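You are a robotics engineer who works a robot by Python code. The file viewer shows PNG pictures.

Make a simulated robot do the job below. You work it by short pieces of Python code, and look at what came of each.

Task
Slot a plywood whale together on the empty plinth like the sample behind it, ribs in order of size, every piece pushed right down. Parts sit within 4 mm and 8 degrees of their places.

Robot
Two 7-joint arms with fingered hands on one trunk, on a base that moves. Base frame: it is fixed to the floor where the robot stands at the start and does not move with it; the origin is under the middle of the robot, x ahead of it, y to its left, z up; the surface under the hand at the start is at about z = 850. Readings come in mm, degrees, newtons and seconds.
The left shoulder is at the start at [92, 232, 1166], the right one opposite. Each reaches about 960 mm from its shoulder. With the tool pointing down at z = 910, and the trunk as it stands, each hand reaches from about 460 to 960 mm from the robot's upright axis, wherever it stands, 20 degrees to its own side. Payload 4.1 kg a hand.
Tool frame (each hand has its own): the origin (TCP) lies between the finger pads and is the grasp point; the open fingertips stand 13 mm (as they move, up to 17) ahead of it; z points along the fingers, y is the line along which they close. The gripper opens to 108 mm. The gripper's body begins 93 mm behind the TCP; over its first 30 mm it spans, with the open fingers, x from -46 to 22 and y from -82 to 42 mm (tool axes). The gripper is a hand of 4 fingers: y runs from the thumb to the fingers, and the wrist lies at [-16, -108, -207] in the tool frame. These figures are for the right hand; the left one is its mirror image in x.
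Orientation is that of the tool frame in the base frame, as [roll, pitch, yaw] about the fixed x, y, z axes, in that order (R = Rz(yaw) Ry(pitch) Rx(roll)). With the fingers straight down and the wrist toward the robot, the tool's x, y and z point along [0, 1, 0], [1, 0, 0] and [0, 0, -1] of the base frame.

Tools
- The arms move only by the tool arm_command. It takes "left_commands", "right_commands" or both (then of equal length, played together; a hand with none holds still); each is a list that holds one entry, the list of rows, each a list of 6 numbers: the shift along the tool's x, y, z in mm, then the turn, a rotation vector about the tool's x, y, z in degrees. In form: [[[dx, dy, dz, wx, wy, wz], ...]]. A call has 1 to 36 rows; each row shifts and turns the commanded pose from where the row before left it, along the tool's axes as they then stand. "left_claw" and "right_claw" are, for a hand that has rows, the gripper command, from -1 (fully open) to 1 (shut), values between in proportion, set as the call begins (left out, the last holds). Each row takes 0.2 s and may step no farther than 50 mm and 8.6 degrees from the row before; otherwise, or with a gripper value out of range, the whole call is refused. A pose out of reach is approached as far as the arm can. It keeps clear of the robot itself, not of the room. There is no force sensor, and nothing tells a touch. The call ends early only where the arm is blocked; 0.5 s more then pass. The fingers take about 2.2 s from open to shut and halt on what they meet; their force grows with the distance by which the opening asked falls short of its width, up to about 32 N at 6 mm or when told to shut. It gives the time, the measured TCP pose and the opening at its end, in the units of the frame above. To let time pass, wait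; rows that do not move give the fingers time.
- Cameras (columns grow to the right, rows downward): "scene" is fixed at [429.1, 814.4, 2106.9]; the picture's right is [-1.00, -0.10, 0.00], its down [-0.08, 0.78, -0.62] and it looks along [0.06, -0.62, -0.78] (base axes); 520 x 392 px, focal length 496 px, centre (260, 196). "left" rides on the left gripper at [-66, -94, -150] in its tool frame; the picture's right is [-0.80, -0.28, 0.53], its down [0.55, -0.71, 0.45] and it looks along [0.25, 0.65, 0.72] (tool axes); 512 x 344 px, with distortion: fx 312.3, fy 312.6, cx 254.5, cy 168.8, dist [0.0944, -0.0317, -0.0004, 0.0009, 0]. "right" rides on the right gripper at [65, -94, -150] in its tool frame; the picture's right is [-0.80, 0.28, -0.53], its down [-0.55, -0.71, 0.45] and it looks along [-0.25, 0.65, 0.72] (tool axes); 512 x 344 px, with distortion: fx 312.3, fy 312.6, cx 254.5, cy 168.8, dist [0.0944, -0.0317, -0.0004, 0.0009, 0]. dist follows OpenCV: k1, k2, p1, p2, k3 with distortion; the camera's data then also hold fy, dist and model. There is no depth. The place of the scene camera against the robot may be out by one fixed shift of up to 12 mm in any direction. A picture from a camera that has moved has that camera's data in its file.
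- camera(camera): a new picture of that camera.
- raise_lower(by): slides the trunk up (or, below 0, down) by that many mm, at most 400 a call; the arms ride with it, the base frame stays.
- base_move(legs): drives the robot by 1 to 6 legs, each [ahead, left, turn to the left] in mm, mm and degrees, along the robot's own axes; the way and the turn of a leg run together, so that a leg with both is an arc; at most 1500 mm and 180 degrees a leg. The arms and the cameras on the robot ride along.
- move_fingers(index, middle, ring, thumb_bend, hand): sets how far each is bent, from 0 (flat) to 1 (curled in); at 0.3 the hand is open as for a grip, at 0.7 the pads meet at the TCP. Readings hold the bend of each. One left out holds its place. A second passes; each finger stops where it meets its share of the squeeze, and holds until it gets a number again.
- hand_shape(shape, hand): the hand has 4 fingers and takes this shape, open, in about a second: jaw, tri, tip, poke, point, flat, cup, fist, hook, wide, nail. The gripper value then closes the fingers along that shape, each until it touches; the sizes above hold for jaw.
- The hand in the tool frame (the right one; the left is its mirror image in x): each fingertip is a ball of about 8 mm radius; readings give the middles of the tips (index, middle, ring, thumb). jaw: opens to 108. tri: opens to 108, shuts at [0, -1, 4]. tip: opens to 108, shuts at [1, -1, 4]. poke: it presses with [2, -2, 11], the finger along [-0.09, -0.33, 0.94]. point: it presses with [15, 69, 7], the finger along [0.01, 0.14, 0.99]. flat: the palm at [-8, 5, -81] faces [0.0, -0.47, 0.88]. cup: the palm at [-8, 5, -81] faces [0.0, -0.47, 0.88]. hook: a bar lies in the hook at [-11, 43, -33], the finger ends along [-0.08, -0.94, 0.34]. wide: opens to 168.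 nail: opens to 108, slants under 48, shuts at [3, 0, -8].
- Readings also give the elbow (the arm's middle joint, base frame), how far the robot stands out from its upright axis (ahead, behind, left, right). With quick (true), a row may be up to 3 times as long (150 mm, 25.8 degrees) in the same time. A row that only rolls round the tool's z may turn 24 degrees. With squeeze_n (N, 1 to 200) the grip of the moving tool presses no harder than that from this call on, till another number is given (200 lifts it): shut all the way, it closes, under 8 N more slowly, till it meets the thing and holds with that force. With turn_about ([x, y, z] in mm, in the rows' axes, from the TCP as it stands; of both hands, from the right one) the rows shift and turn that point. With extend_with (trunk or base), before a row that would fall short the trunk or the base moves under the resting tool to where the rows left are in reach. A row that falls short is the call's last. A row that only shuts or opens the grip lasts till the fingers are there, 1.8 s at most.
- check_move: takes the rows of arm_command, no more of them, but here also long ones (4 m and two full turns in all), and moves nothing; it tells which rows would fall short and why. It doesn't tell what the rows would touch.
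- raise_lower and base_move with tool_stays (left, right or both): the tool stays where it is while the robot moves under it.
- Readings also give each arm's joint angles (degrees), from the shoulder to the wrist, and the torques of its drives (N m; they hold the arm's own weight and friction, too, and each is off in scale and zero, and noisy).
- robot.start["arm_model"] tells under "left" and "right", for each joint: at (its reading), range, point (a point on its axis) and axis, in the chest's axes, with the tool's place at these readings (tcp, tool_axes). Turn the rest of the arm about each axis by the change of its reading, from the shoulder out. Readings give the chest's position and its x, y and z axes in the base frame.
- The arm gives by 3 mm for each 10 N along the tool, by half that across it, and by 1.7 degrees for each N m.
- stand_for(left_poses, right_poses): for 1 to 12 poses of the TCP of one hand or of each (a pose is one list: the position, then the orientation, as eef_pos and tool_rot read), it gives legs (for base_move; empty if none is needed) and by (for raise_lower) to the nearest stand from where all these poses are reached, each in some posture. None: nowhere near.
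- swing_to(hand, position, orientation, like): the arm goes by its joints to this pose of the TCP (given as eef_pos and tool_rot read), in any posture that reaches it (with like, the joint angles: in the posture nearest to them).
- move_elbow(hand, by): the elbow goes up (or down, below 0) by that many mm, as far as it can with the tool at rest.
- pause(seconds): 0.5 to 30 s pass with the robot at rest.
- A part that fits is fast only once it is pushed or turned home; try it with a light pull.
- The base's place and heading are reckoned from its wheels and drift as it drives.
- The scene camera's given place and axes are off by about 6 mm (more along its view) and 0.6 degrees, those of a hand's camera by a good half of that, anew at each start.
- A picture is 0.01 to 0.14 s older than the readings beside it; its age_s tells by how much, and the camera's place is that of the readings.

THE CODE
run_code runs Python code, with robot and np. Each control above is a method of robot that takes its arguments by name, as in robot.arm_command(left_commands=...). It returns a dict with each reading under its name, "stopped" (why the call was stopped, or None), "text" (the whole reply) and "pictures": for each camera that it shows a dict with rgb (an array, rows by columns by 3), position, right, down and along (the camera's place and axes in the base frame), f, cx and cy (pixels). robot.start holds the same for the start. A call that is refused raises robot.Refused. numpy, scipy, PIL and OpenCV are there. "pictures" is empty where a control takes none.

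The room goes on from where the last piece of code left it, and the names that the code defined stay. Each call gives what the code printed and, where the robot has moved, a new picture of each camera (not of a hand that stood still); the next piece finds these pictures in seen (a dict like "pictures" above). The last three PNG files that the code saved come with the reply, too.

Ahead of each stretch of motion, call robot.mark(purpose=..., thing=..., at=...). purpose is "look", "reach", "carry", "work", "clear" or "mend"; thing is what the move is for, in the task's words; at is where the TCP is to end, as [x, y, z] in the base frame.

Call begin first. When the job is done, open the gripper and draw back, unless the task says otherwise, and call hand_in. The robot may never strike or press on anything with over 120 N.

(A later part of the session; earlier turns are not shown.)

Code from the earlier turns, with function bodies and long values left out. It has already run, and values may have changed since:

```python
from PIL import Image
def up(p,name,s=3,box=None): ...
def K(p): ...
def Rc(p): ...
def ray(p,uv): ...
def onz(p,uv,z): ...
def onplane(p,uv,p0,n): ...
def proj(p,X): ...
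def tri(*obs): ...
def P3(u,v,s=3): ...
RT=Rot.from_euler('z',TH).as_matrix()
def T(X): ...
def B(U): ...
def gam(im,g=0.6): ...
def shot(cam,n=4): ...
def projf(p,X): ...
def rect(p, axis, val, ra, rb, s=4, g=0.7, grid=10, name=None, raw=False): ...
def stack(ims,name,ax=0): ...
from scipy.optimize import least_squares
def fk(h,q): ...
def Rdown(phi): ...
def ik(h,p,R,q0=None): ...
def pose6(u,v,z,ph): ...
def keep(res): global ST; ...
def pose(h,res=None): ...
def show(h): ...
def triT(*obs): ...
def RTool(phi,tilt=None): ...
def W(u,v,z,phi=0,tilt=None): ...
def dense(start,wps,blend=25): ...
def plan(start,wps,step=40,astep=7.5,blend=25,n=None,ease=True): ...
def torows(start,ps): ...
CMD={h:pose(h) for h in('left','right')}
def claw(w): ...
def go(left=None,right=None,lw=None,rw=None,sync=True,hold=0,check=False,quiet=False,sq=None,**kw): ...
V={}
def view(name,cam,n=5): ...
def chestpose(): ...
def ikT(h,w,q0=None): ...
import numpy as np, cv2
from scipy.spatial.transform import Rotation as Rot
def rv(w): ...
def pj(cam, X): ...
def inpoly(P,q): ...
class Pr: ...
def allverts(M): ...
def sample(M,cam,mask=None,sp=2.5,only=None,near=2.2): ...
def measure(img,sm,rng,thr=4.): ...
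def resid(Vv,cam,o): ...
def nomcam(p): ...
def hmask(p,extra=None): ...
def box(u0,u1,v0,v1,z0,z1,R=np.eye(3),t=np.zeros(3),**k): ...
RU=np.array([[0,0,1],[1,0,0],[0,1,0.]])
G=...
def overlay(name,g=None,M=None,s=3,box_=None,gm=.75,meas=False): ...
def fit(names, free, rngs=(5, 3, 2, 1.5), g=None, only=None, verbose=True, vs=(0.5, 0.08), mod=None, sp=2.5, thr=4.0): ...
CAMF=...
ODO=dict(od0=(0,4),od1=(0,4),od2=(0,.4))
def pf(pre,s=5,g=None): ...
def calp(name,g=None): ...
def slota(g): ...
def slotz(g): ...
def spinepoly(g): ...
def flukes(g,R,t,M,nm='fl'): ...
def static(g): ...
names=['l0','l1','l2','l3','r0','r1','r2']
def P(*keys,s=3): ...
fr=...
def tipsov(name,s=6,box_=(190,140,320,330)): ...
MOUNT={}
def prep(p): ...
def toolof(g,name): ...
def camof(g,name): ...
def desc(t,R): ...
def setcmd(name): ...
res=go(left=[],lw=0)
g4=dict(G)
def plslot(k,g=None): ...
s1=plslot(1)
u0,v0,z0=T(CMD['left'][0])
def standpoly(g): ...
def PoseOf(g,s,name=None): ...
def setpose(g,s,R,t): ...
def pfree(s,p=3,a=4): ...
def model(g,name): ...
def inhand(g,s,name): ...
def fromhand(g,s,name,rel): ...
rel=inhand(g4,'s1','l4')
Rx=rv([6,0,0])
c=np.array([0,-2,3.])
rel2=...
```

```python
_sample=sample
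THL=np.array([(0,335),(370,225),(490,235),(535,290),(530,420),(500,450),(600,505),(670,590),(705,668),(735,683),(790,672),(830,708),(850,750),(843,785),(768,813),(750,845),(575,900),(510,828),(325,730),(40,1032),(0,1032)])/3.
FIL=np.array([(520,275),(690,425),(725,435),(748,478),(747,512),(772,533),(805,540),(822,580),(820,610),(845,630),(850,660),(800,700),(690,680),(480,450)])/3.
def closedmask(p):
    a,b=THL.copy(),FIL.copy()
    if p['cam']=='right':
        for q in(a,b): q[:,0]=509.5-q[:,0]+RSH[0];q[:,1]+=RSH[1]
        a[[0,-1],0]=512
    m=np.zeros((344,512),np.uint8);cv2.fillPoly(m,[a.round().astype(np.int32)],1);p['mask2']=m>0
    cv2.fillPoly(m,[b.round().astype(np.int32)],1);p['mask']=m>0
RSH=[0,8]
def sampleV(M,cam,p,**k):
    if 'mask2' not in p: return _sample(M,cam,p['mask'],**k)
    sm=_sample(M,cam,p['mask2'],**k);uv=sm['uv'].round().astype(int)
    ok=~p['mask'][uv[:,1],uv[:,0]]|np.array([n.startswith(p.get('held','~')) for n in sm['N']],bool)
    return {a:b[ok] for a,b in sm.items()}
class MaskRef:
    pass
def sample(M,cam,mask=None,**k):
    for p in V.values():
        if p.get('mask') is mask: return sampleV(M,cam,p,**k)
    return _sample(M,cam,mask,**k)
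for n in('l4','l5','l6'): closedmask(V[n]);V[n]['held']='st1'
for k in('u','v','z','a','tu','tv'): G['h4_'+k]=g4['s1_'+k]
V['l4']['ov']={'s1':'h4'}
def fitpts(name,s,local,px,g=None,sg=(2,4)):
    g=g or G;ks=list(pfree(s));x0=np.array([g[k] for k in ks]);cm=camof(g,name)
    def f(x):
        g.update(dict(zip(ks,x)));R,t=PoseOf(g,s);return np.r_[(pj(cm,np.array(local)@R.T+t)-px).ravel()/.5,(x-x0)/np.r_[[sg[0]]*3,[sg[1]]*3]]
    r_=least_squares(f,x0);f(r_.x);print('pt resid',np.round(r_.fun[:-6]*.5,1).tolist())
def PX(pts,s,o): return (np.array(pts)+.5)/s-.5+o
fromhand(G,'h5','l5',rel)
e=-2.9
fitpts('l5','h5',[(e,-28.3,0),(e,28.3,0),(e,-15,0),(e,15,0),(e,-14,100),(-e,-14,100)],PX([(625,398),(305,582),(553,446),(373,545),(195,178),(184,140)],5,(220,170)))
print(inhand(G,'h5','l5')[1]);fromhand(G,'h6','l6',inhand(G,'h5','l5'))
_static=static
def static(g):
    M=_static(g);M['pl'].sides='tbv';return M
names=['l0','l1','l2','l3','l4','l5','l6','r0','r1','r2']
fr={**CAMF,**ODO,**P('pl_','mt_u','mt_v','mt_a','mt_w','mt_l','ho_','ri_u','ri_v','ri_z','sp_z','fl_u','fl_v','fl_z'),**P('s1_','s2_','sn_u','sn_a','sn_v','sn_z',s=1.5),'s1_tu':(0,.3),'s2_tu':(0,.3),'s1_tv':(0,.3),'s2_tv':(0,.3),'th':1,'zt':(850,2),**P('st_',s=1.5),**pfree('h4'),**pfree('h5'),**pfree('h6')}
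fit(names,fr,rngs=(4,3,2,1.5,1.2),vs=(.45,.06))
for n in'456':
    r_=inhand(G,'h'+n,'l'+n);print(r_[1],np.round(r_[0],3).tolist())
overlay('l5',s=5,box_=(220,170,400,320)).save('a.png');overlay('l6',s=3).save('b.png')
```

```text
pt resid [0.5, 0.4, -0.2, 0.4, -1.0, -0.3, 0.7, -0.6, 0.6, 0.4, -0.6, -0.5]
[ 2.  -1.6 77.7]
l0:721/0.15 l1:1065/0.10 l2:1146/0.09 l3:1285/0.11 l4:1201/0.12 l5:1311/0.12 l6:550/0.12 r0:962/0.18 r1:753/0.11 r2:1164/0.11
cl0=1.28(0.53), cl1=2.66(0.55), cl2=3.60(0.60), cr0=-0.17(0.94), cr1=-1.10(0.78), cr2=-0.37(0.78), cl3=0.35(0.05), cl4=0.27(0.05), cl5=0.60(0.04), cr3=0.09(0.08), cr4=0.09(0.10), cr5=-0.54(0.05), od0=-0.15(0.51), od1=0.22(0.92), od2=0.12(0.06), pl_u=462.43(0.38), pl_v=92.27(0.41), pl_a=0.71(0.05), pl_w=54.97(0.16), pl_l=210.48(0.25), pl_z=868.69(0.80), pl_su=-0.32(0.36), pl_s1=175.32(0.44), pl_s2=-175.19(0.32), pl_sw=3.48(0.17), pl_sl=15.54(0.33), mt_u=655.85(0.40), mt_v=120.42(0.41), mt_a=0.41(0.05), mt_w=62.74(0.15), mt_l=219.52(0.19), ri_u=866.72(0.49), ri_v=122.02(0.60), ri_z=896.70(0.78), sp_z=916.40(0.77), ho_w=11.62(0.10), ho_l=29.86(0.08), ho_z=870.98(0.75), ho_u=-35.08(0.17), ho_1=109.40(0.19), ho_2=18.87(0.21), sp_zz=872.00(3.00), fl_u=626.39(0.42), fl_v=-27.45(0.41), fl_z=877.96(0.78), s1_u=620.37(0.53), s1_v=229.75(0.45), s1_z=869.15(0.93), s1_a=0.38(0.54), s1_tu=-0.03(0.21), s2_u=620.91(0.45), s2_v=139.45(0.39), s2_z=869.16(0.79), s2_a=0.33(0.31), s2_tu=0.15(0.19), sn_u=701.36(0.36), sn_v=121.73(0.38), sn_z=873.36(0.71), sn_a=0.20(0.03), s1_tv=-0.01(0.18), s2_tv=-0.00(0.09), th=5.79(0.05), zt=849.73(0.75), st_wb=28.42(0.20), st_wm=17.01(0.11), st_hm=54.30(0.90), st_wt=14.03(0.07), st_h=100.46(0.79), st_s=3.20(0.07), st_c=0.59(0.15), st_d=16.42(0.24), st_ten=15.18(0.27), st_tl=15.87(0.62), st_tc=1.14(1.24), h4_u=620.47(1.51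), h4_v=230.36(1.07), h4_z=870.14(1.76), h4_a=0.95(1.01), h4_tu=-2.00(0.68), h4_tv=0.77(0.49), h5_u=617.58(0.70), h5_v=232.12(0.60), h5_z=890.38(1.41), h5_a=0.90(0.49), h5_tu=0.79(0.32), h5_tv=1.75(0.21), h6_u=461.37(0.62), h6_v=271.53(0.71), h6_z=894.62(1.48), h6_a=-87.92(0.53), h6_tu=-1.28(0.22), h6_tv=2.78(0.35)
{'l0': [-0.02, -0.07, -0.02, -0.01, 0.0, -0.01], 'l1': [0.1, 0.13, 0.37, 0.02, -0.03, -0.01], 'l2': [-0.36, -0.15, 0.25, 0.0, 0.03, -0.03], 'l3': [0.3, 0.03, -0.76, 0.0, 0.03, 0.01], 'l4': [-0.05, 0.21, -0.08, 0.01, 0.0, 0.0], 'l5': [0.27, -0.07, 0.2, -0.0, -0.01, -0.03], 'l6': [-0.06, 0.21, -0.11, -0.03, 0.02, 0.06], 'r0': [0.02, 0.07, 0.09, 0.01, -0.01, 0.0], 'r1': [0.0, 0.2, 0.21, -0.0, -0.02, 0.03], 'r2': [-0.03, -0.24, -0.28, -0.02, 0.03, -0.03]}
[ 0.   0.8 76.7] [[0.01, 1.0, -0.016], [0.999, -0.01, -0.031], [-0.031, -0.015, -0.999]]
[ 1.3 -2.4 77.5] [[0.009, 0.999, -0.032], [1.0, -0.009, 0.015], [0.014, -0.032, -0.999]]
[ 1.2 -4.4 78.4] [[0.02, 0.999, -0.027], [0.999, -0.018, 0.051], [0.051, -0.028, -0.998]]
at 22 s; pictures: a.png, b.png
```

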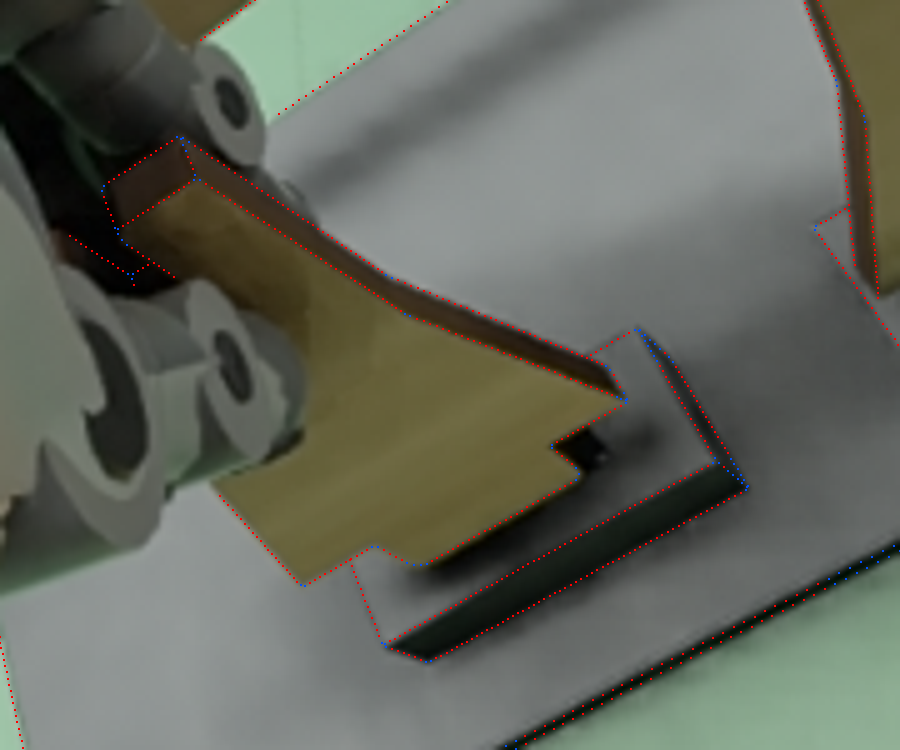

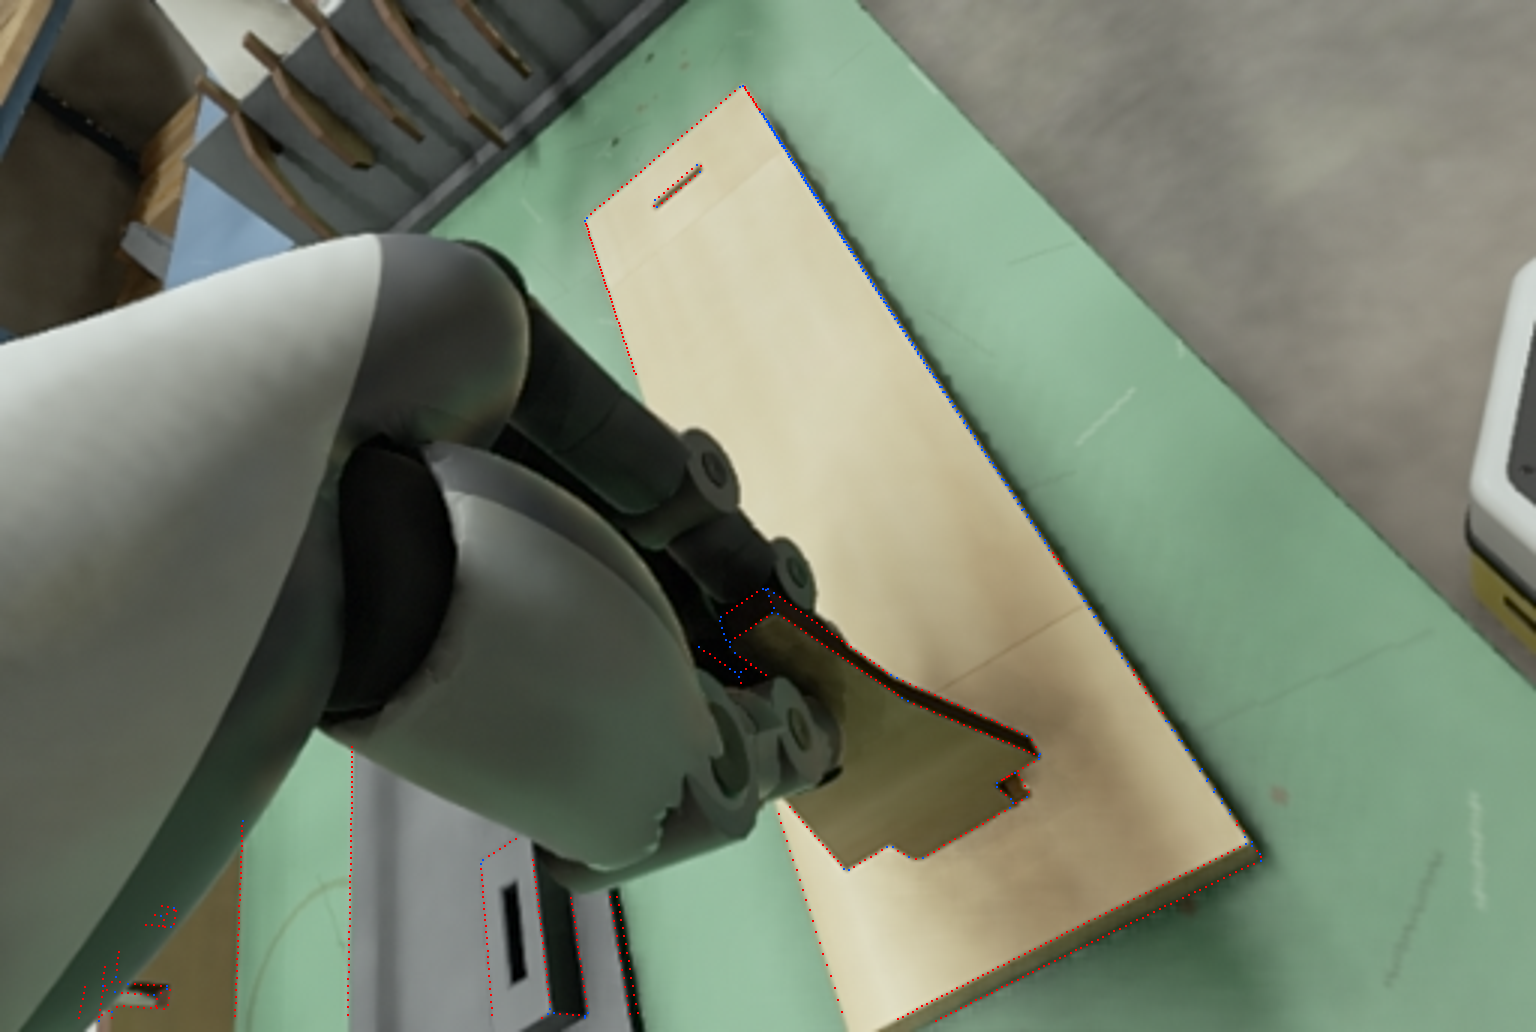

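```python
OFF={}
def PoseOf(g,s,name=None):
    if name is not None: s=V[name].get('ov',{}).get(s,s)
    if s is None: return None,None
    R,t=rv([g.get(s+'_tv',0),g.get(s+'_tu',0),0])@rv([0,0,g[s+'_a']]),np.array([g[s+'_u'],g[s+'_v'],g[s+'_z']])
    if s in OFF: t=t-R@OFF[s]
    return R,t
_setpose=setpose
def setpose(g,s,R,t): _setpose(g,s,R,t+(R@OFF[s] if s in OFF else 0))
HELD={}   # hand -> dict(obj, mk, rel, gp)
def hold(h,obj,mk,rel):
    HELD[h]=dict(obj=obj,mk=mk,rel=rel,gp=rel[0].T@(np.array([0,-2,3.5])-rel[1]))
CNT=[10]
STAT=['pl','mt','ho','ri','sn','st','fl','rk']
def look(h,n=4,rngs=(4,3,2,1.5),sp=.5,sa=3,closed=None,cmd=True,vs=(.5,.07),extra={}):
    CNT[0]+=1;name=h[0]+str(CNT[0]);p=prep(view(name,h,n));p['ov']=dict(GONE)
    H=HELD.get(h)
    if H or closed: closedmask(p)
    for hh,HH in HELD.items():
        if hh!=h: p['ov'][HH['obj']]=None
    if H:
        s='H'+name;p['held']=H['mk'];p['ov'][H['obj']]=s;OFF[s]=H['gp'];fromhand(G,s,name,H['rel'])
    fit([name],{},rngs=(3,2,1.5),vs=vs,verbose=False,only=[k for k in model(G,name) if not(H and k.startswith(H['mk']))])
    if cmd: setcmd(name)
    if H: refit(name,rngs,sp,sa,extra=extra)
    return name
def refit(name,rngs=(4,3,2,1.5),sp=.5,sa=3,init=True,extra={}):
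    p=V[name];h=p['cam'];H=HELD[h];s='H'+name
    g2=dict(G);fromhand(g2,s,name,H['rel']);fr={k:(g2[k],v) for k,v in pfree(s,sp,sa).items()}
    if init: G.update({k:g2[k] for k in fr})
    sd=fit([name],{**fr,**extra},rngs=rngs,vs=None,verbose=False,only=[H['mk']],sp=1.5,thr=3)
    H['new']=inhand(G,s,name);R,t=PoseOf(G,s)
    print(name,'obj',np.round(t,2).tolist(),'a,tu,tv',[round(G[s+k],2) for k in('_a','_tu','_tv')],'sd',np.round(list(sd.values()),2).tolist(),'grip pt',np.round(H['new'][0]@H['gp']+H['new'][1],2).tolist())
def accept(h): HELD[h]['rel']=HELD[h]['new']
def toolfor(h,Rt,tt):
    Rr,tr=HELD[h]['rel'];R=Rt@Rr.T;return (B(tt-R@tr),RT@R)
GONE={}
def around(name,X,half=(60,50),s=7):
    c=pj(camof(G,name),np.array(X,float));x0=int(np.clip(c[0]-half[0],0,512-2*half[0]));y0=int(np.clip(c[1]-half[1],0,344-2*half[1]))
    return overlay(name,s=s,box_=(x0,y0,x0+2*half[0],y0+2*half[1]))
r6=inhand(G,'h6','l6');r6=(r6[0],r6[1]+[-.3,-.4,-1.0]);hold('left','s1','st1',r6)
setcmd('l6')
Rt=rv([0,0,G['pl_a']-90]);s1=plslot(1)
go(left=[toolfor('left',Rt,s1+[0,0,19])],step=10)
n=look('left');accept('left');print(s1)
around(n,s1+[0,0,25]).save('a.png')
```

```text
left seen [460.52, 267.37, 973.0] phi -89.00 tilt [-0.21, -0.17] vs cmd [0.31, 0.51, -2.0]
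left T [461.45, 266.29, 963.8] phi -90.43 zaxis [-0.0231, -0.0504, -0.9985] w 0.0 q [64.6, 62.5, -50.2, 107.6, 112.0, -67.8, -35.6] stop None
left seen [461.9, 267.41, 964.42] phi -90.28 tilt [-1.29, -3.04] vs cmd [0.79, 0.67, -0.77]
l11 obj [461.27, 267.93, 886.72] a,tu,tv [np.float64(-89.47), np.float64(-0.36), np.float64(-0.29)] sd [0.16, 0.28, 0.38, 0.36, 0.14, 0.17] grip pt [0.06, -2.08, 3.69]
[459.9 267.6 868.7]
at 22 s; pictures: scene, left, a.png
```

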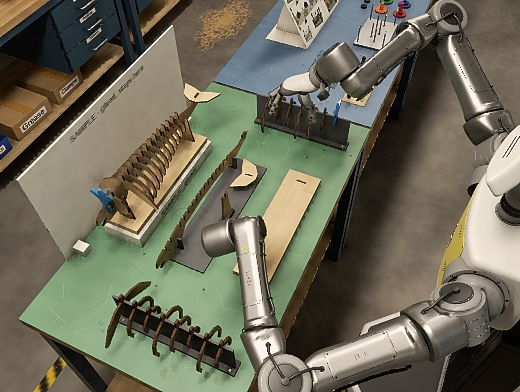

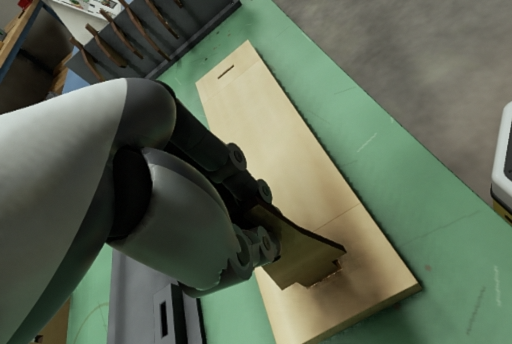

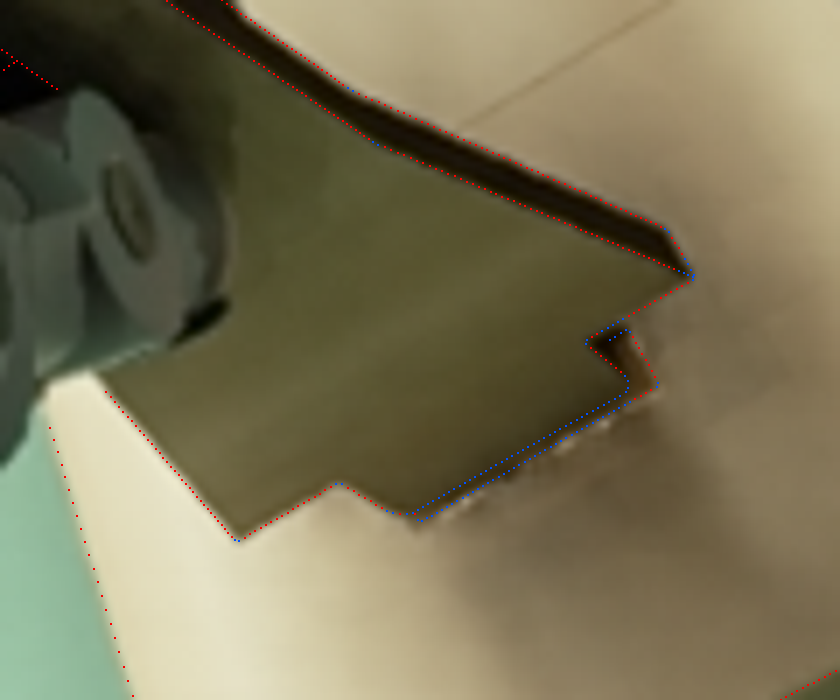

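```python
robot.mark(purpose='work',thing='head stand',at=toolfor('left',Rt,s1)[0].tolist())
tq0=np.array(ST['left_joint torques'])
go(left=[toolfor('left',Rt,s1+[0,0.2,17.5]),toolfor('left',Rt,s1+[0,0.1,-1])],step=4,blend=.3)
print(np.array(ST['left_joint torques'])-tq0,ST['left_fingertips'])
n=look('left',cmd=False,sp=1.5);print(desc(*toolof(G,n)),T(CMD['left'][0]))
around(n,s1+[0,0,25]).save('a.png')
```

```text
left T [460.55, 263.51, 957.7] phi -90.35 zaxis [-0.0195, -0.047, -0.9987] w 1.7 q [64.1, 61.9, -50.6, 107.7, 110.9, -67.3, -35.6] stop None
[-12.6  -4.8 -12.9   0.3   0.2  -2.8  -0.1] [[-7.3, 5.3, 3.9], [10.1, 4.7, 2.6], [26.7, -3.7, -70.9], [-1.6, -10.0, 2.0]]
l12 obj [458.56, 265.99, 880.42] a,tu,tv [np.float64(-89.22), np.float64(0.79), np.float64(0.17)] sd [0.35, 0.66, 0.78, 0.39, 0.23, 0.4] grip pt [0.3, -2.53, 2.83]
([460.39, 264.37, 957.27], 'phi -90.32', 'tilt', [-1.07, -2.78]) [461.1 266.8 945.4]
at 24 s; pictures: scene, left, a.png
```

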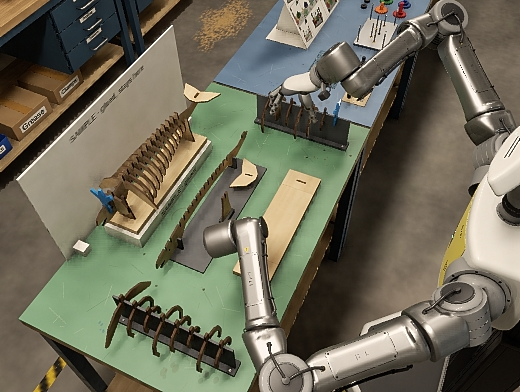

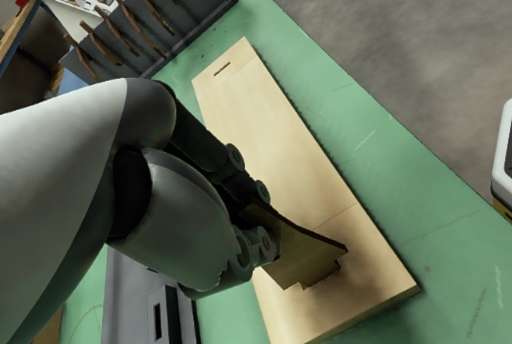

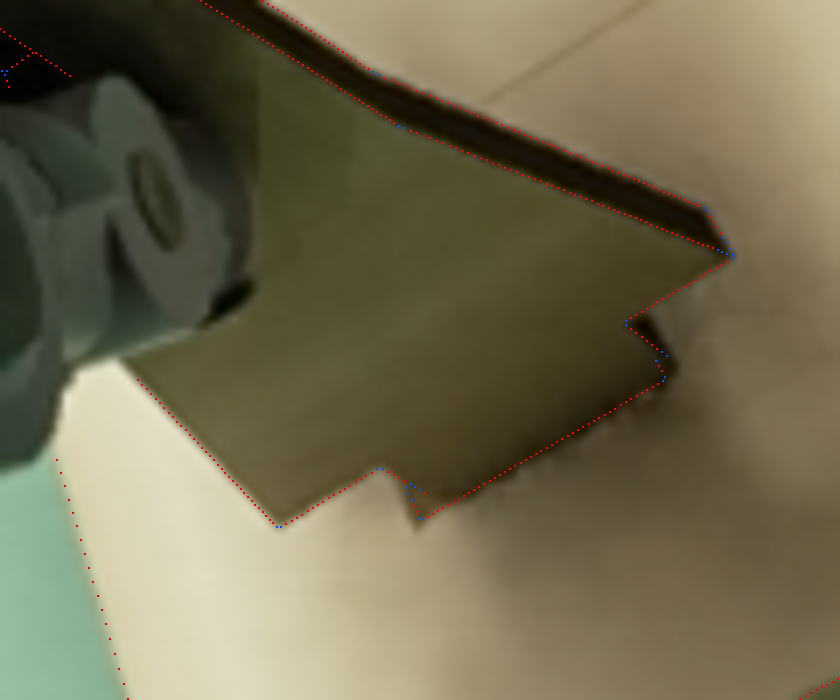

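```python
def jac(h,q):
    p0,R0,_=fk(h,q);J=np.zeros((6,7))
    for i in range(7):
        qq=np.array(q,float);qq[i]+=.01;p,R,_=fk(h,qq)
        J[:3,i]=(p-p0)/1000/np.radians(.01);J[3:,i]=Rot.from_matrix(R@R0.T).as_rotvec()/np.radians(.01)
    return J
def force(h,t0,st=None):
    st=st or ST;d=np.array(st[h+'_joint torques'])-t0;J=jac(h,st[h+'_joint angles']);w=1/np.array([1,1,1,.7,.25,.25,.15])
    F=np.linalg.lstsq(J[:3].T*w[:,None],d*w,rcond=None)[0]
    return F.round(1)   # what the hand exerts, chest axes (about u,v,z)
print(force('left',tq0))
bx=(235,180,365,305)
stack([Image.fromarray(gam(V[k]['rgb'][bx[1]:bx[3],bx[0]:bx[2]],.55)).resize((780,750),Image.BICUBIC) for k in('l11','l12')],'a.png',1)
stack([rect(calp(k),'z',G['pl_z'],(290,250),(485,435),s=14,grid=5,g=.55) for k in('l1','l11','l12')],'b.png',1)
```

```text
[ -3.4  -0.9 -26.9]
at 24 s; pictures: a.png, b.png
```

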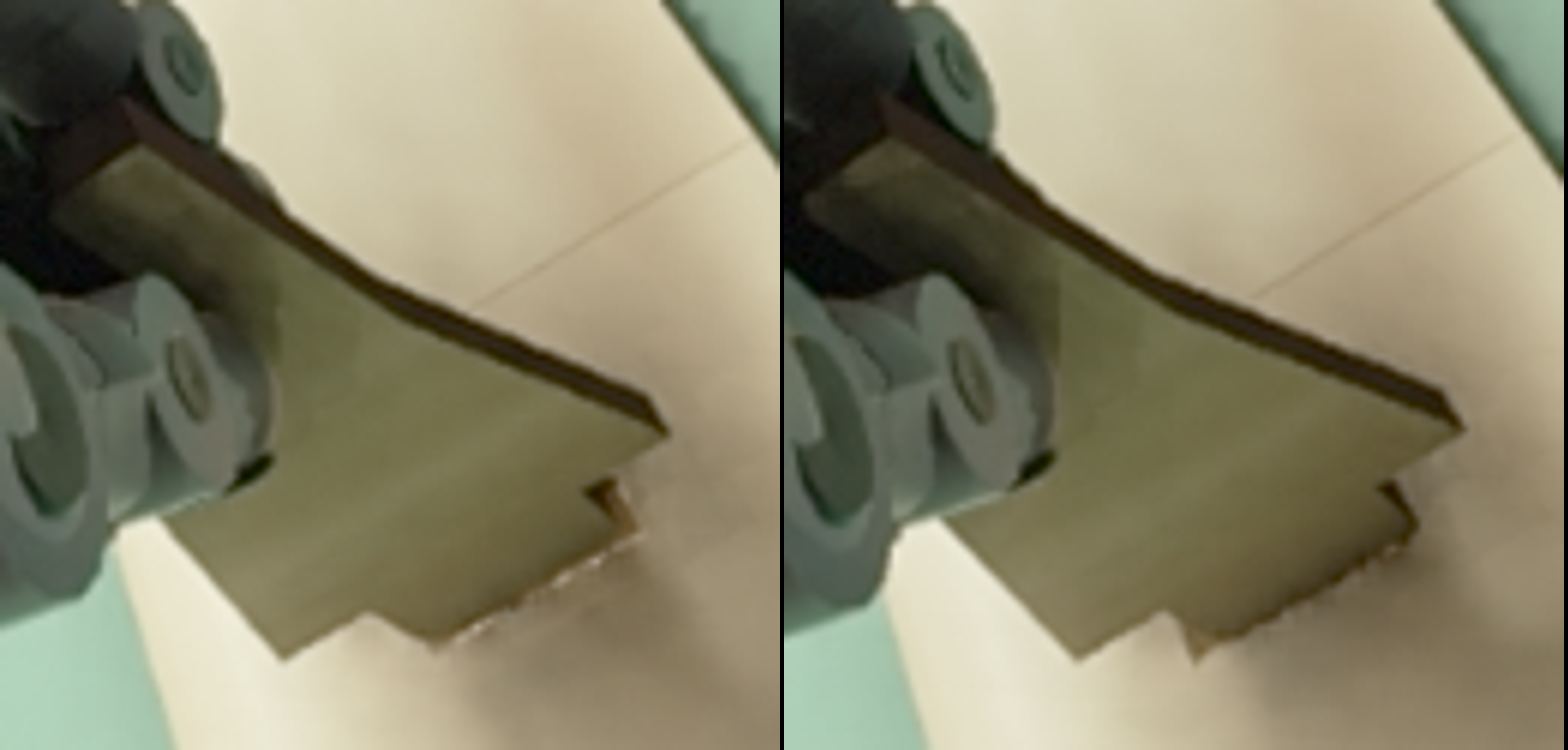

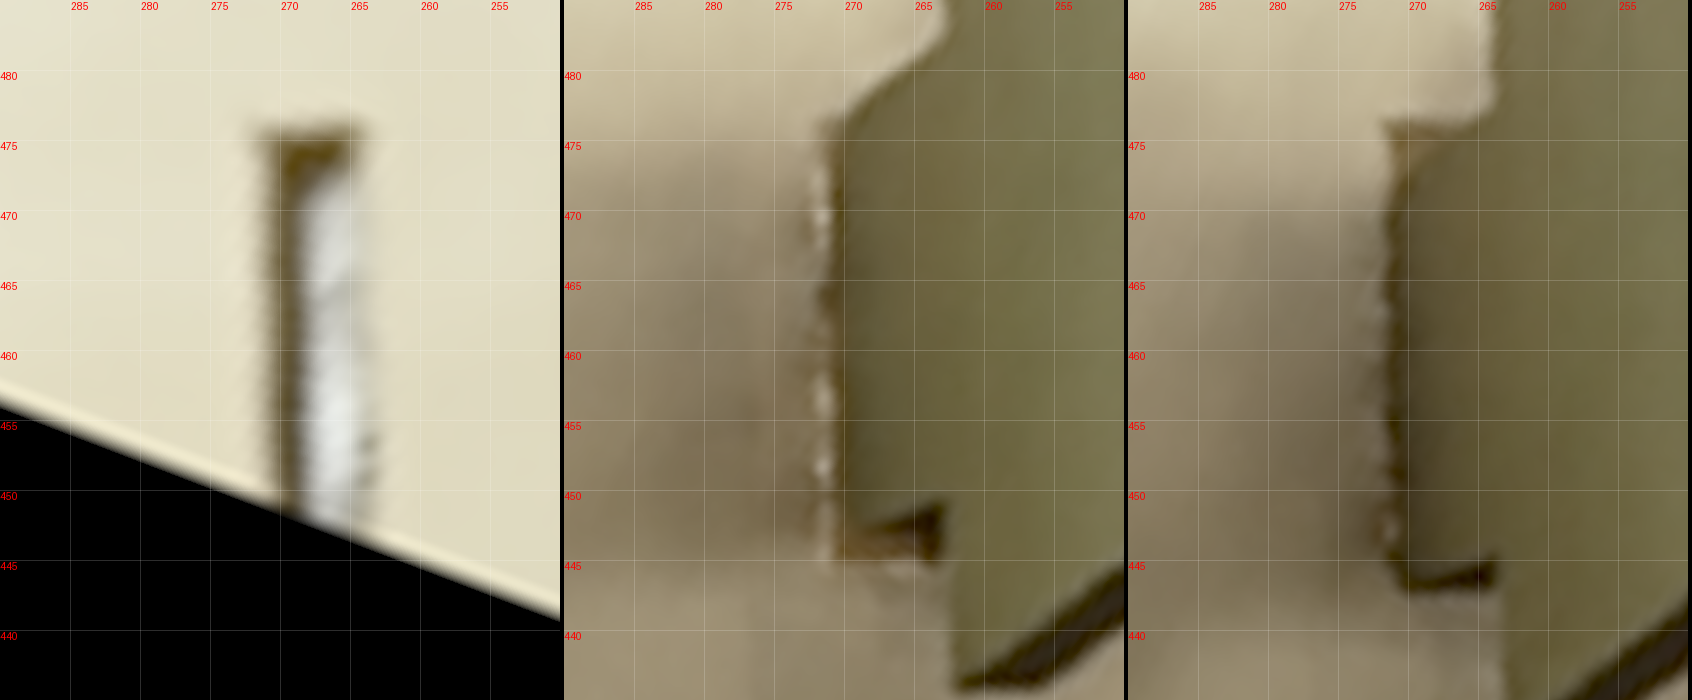

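```python
robot.mark(purpose='mend',thing='head stand',at=B([462.5,266.8,961]).tolist())
def shift(h,du=0,dv=0,dz=0): return (CMD[h][0]+B([du,dv,dz]),CMD[h][1])
go(left=[shift('left',0,0,13.5),shift('left',1.5,0,15.5)],step=6,blend=1)
print(force('left',tq0))
# allow for the slip in the fingers
Rr,tr=HELD['left']['new'];hold('left','s1','st1',(Rr,tr+[1,1.2,-3]))
n=look('left',sp=1.5)
stack([around(n,s1+[0,0,35],half=(65,55),s=6),rect(calp(n),'z',G['pl_z'],(285,255),(485,435),s=14,grid=5,g=.55)],'a.png',1)
```

```text
left T [461.7, 265.31, 961.3] phi -90.23 zaxis [-0.0264, -0.0452, -0.9986] w 0.9 q [64.5, 62.1, -50.2, 107.6, 111.5, -68.2, -35.2] stop None
[ 0.1  0.  -0. ]
left seen [460.81, 266.68, 961.35] phi -90.28 tilt [-1.54, -2.63] vs cmd [-1.76, -0.09, 0.46]
l13 obj [457.63, 269.49, 885.06] a,tu,tv [np.float64(-89.98), np.float64(1.59), np.float64(1.21)] sd [0.29, 0.56, 0.8, 0.4, 0.13, 0.19] grip pt [-1.3, -3.08, 5.97]
at 25 s; pictures: scene, left, a.png
```

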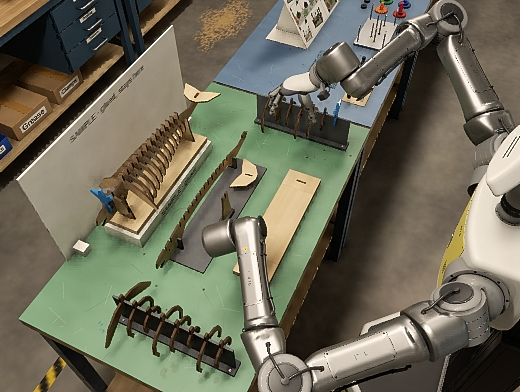

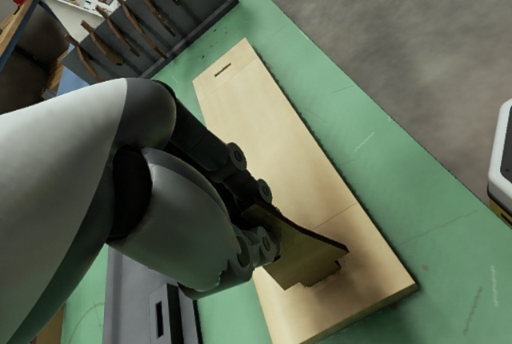

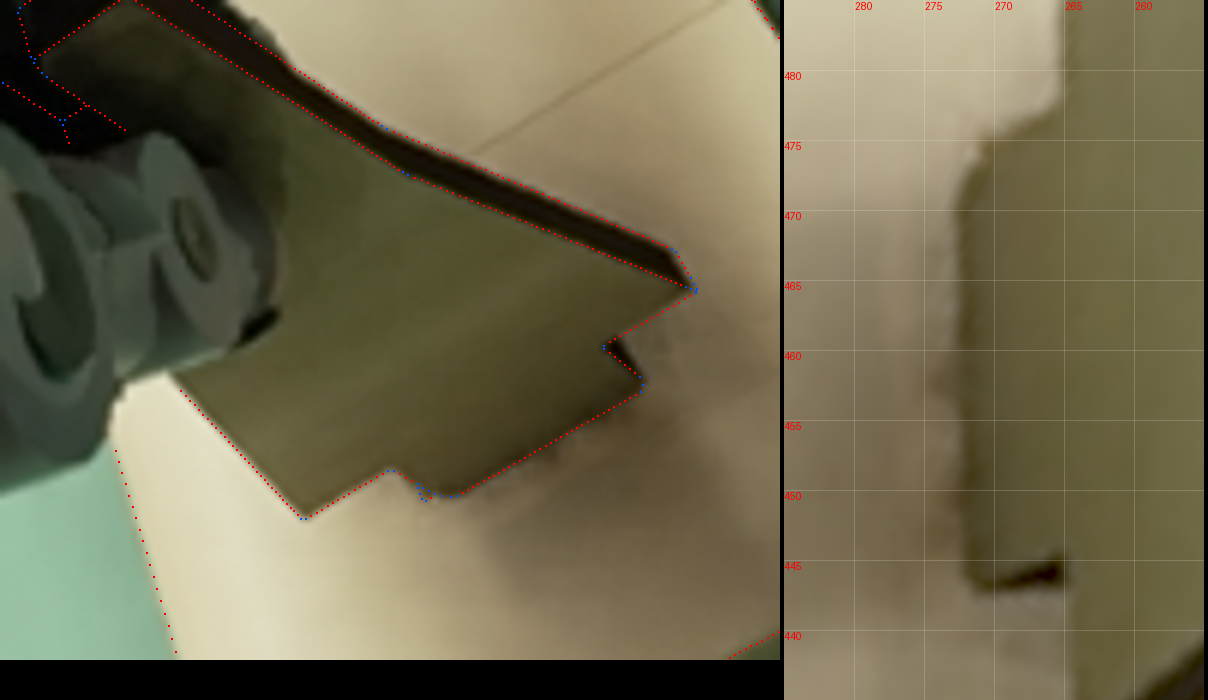

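```python
accept('left');hold('left','s1','st1',HELD['left']['rel'])
g2=dict(G)
fit(['l1','l6','l11','r1','r2'],{'pl_su':2,'pl_sl':1,'pl_sw':1,'pl_s1':1,'pl_s2':1},rngs=(1.5,1.2),g=g2,only=['plslot'],vs=None,sp=1)
s1=plslot(1)+[.4,0,0]
go(left=[shift('left',0,0,1.5),toolfor('left',Rt,s1+[0,0,18])],step=4,blend=1)
n=look('left',sp=.5)
stack([around(n,s1+[0,0,35],half=(65,55),s=6),rect(calp(n),'z',G['pl_z'],(285,255),(485,435),s=14,grid=5,g=.55),rect(calp('r1'),'z',G['pl_z'],(-70,-95),(485,435),s=14,grid=5,g=1)],'a.png',1);print(s1)
```

```text
l1:41/0.14 l6:49/0.17 l11:44/0.29 r1:75/0.12 r2:33/0.13
pl_su=-0.13(0.21), pl_sl=15.30(0.21), pl_sw=3.47(0.11), pl_s1=175.29(0.21), pl_s2=-175.14(0.12)
left T [461.83, 265.25, 964.9] phi -89.69 zaxis [-0.0014, -0.0645, -0.9979] w 0.8 q [63.6, 62.9, -49.6, 108.8, 110.8, -66.3, -35.0] stop None
left seen [461.43, 266.96, 963.84] phi -89.54 tilt [-0.14, -3.73] vs cmd [0.01, 0.57, 0.76]
l14 obj [460.17, 268.17, 887.35] a,tu,tv [np.float64(-89.12), np.float64(0.18), np.float64(0.07)] sd [0.17, 0.28, 0.37, 0.35, 0.14, 0.17] grip pt [0.06, -1.94, 3.62]
[460.3 267.6 868.7]
at 26 s; pictures: scene, a.png
```

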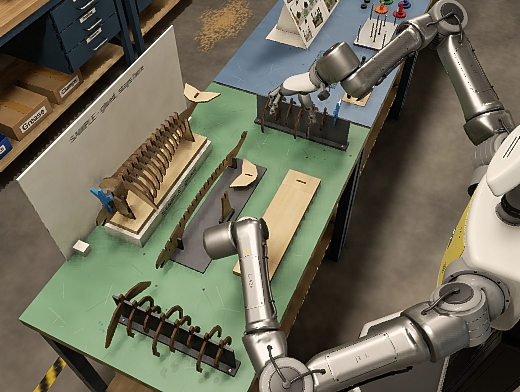

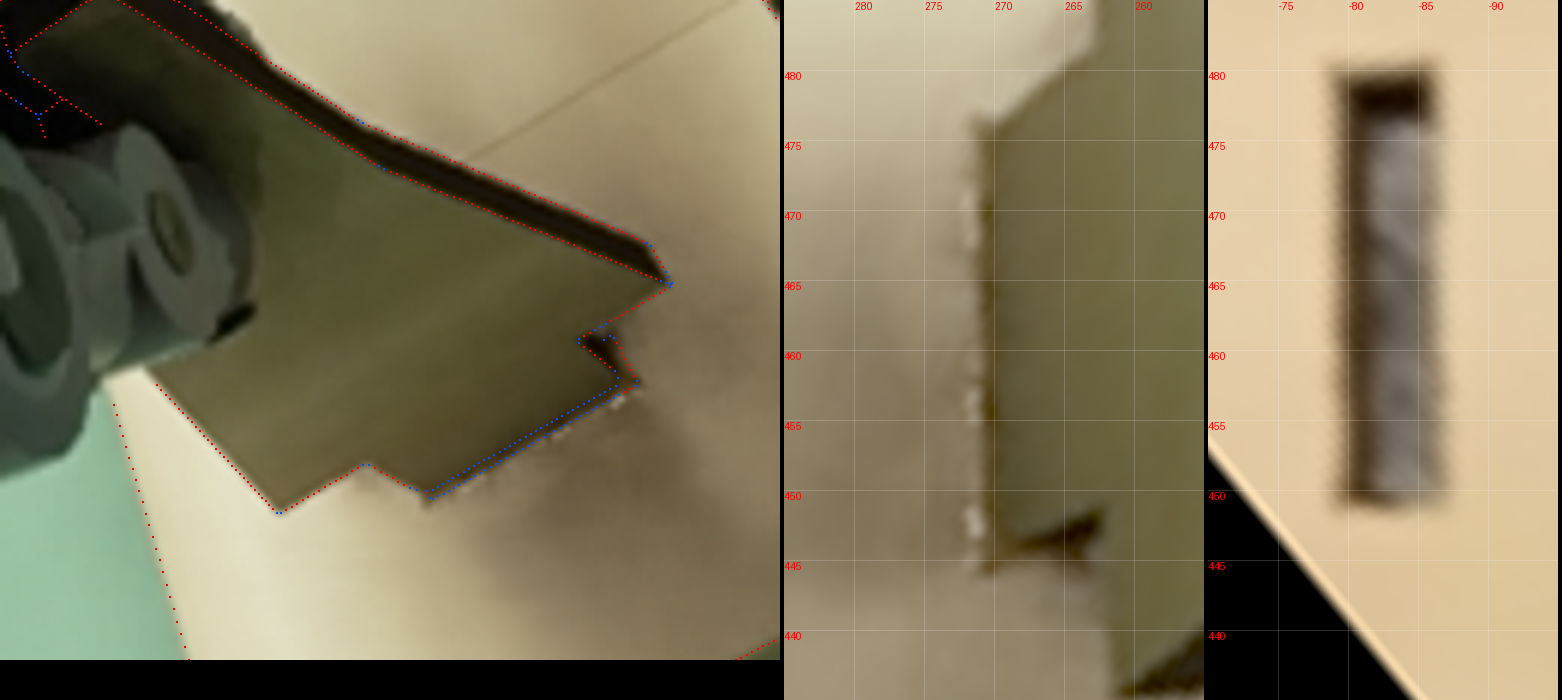

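```python
accept('left')
robot.mark(purpose='work',thing='head stand',at=toolfor('left',Rt,s1)[0].tolist())
tq0=np.array(ST['left_joint torques'])
go(left=[shift('left',0.1,-.3,-8)],step=3)
print(force('left',tq0),ST['left_fingertips'])
n=look('left',cmd=False,sp=1);print(desc(*toolof(G,n)),T(CMD['left'][0]))
stack([around(n,s1+[0,0,35],half=(65,55),s=6),rect(calp(n),'z',G['pl_z'],(285,255),(485,435),s=14,grid=5,g=.55)],'a.png',1)
```

```text
left T [463.09, 265.6, 955.1] phi -89.69 zaxis [-0.0031, -0.0645, -0.9979] w 0.9 q [63.8, 62.9, -51.1, 108.6, 110.8, -65.2, -35.7] stop None
[ 0.4  0.  -2. ] [[-8.2, 5.2, 4.4], [10.1, 4.7, 2.6], [26.7, -3.7, -70.9], [-1.7, -10.2, 1.9]]
l15 obj [461.31, 266.51, 877.88] a,tu,tv [np.float64(-89.04), np.float64(0.25), np.float64(-0.21)] sd [0.25, 0.46, 0.62, 0.36, 0.15, 0.19] grip pt [0.19, -1.73, 3.96]
([462.52, 265.88, 954.7], 'phi -89.57', 'tilt', [-0.2, -3.76]) [461.5 266.7 955.8]
at 27 s; pictures: scene, left, a.png
```

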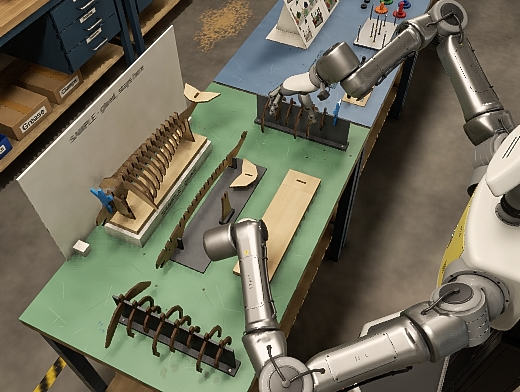

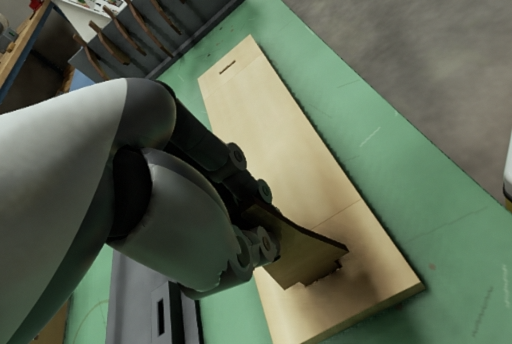

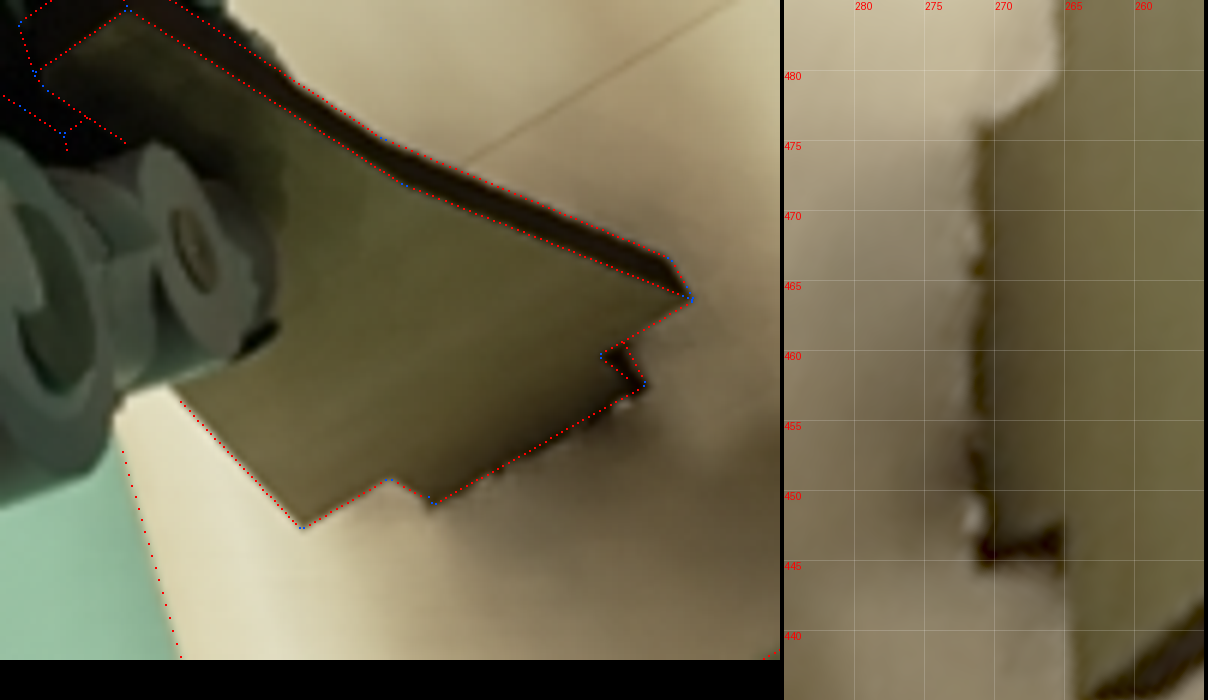

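```python
go(left=[shift('left',-.7,.6,-11)],step=4)
print(force('left',tq0),T(CMD['left'][0]))
go(left=[shift('left',0,.5,-5)],step=3)
print(force('left',tq0),T(CMD['left'][0]),ST['left_fingertips'])
n=look('left',cmd=False,sp=1);print(desc(*toolof(G,n)))
stack([around(n,s1+[0,0,35],half=(65,55),s=6),rect(calp(n),'z',G['pl_z'],(285,255),(495,425),s=10,grid=5,g=.55)],'a.png',1)
```

```text
left T [461.46, 264.8, 945.0] phi -89.69 zaxis [-0.0031, -0.0663, -0.9978] w 0.9 q [62.8, 62.8, -51.3, 108.8, 110.1, -64.5, -36.1] stop None
[-0.2  1.3 -0.4] [460.8 267.3 944.8]
left T [462.95, 264.81, 942.6] phi -89.70 zaxis [0.0003, -0.0663, -0.9978] w 0.9 q [62.5, 62.6, -51.4, 108.7, 109.8, -64.3, -36.3] stop None
[-0.   0.3 -9.2] [460.8 267.8 939.8] [[-8.2, 5.2, 4.4], [10.1, 4.7, 2.6], [26.7, -3.7, -70.9], [-1.7, -10.2, 1.9]]
l16 obj [460.75, 267.04, 866.12] a,tu,tv [np.float64(-89.04), np.float64(-0.06), np.float64(-0.16)] sd [0.34, 0.69, 0.71, 0.95, 0.51, 0.75] grip pt [0.06, -1.85, 3.47]
([461.7, 266.21, 942.46], 'phi -89.58', 'tilt', [-0.02, -3.85])
at 29 s; pictures: scene, left, a.png
```

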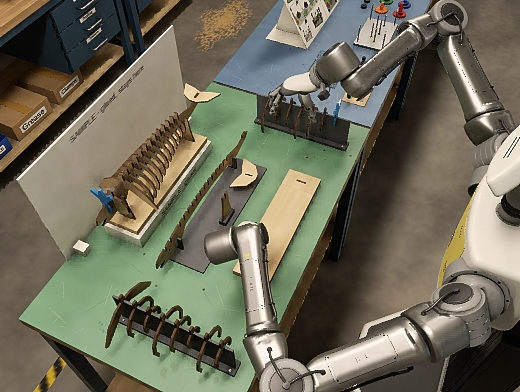

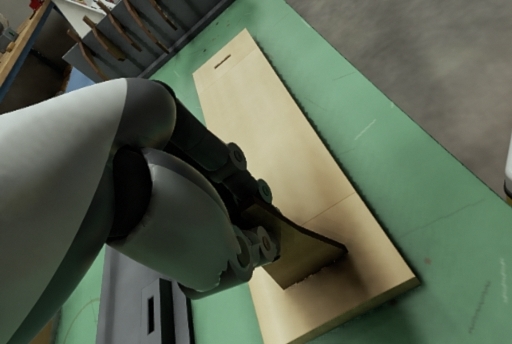

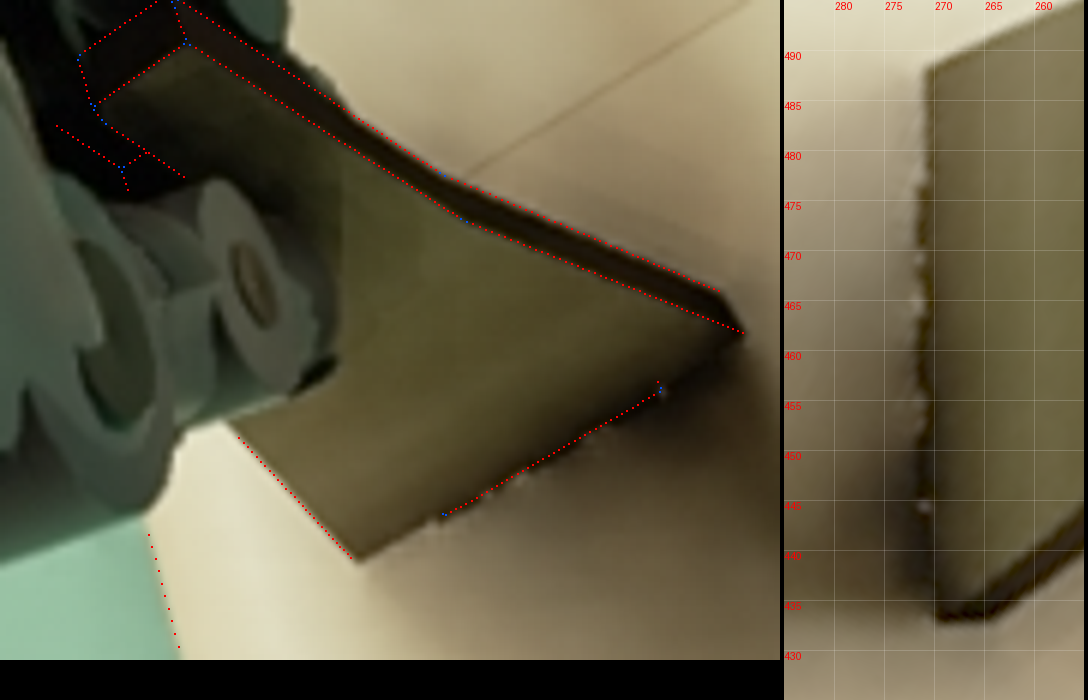

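```python
go(left=[shift('left',0,.5,-5)],step=3)
print(force('left',tq0),T(CMD['left'][0]),ST['left_fingertips'])
n=look('left',cmd=False,sp=1);print(desc(*toolof(G,n)))
go(left=[shift('left',0,-.8,11.5)],step=4)
print(force('left',tq0),T(CMD['left'][0]),ST['left_fingertips'])
n2=look('left',cmd=False,sp=1);print(desc(*toolof(G,n2)))
stack([around(k,s1+[0,0,35],half=(65,55),s=6) for k in(n,n2)],'a.png',1)
```

```text
left T [463.02, 264.62, 942.2] phi -89.61 zaxis [0.004, -0.068, -0.9977] w 1.1 q [62.4, 62.6, -51.3, 108.6, 109.7, -64.2, -36.4] stop None
[  0.3  -0.1 -16.6] [460.8 268.3 934.8] [[-8.2, 5.2, 4.4], [10.1, 4.7, 2.6], [26.7, -3.7, -70.9], [-1.5, -10.3, 2.0]]
l17 obj [460.93, 266.88, 865.64] a,tu,tv [np.float64(-88.89), np.float64(-0.07), np.float64(-0.01)] sd [0.34, 0.69, 0.71, 0.94, 0.51, 0.75] grip pt [0.13, -1.7, 3.31]
([461.79, 266.0, 941.82], 'phi -89.56', 'tilt', [0.15, -3.91])
left T [461.89, 265.38, 946.0] phi -89.49 zaxis [-0.0029, -0.0646, -0.9979] w 1.1 q [62.7, 62.8, -51.1, 108.9, 110.0, -64.7, -35.9] stop None
[-0.7  0.9 -0.2] [460.8 267.5 946.3] [[-8.2, 5.2, 4.4], [10.1, 4.7, 2.6], [26.7, -3.7, -70.9], [-1.2, -11.3, 1.8]]
l18 obj [460.54, 266.57, 868.79] a,tu,tv [np.float64(-88.85), np.float64(-0.39), np.float64(-0.38)] sd [0.26, 0.47, 0.63, 0.39, 0.15, 0.2] grip pt [0.16, -1.7, 3.97]
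([460.97, 266.19, 945.62], 'phi -89.54', 'tilt', [-0.18, -3.77])
at 31 s; pictures: scene, left, a.png
```

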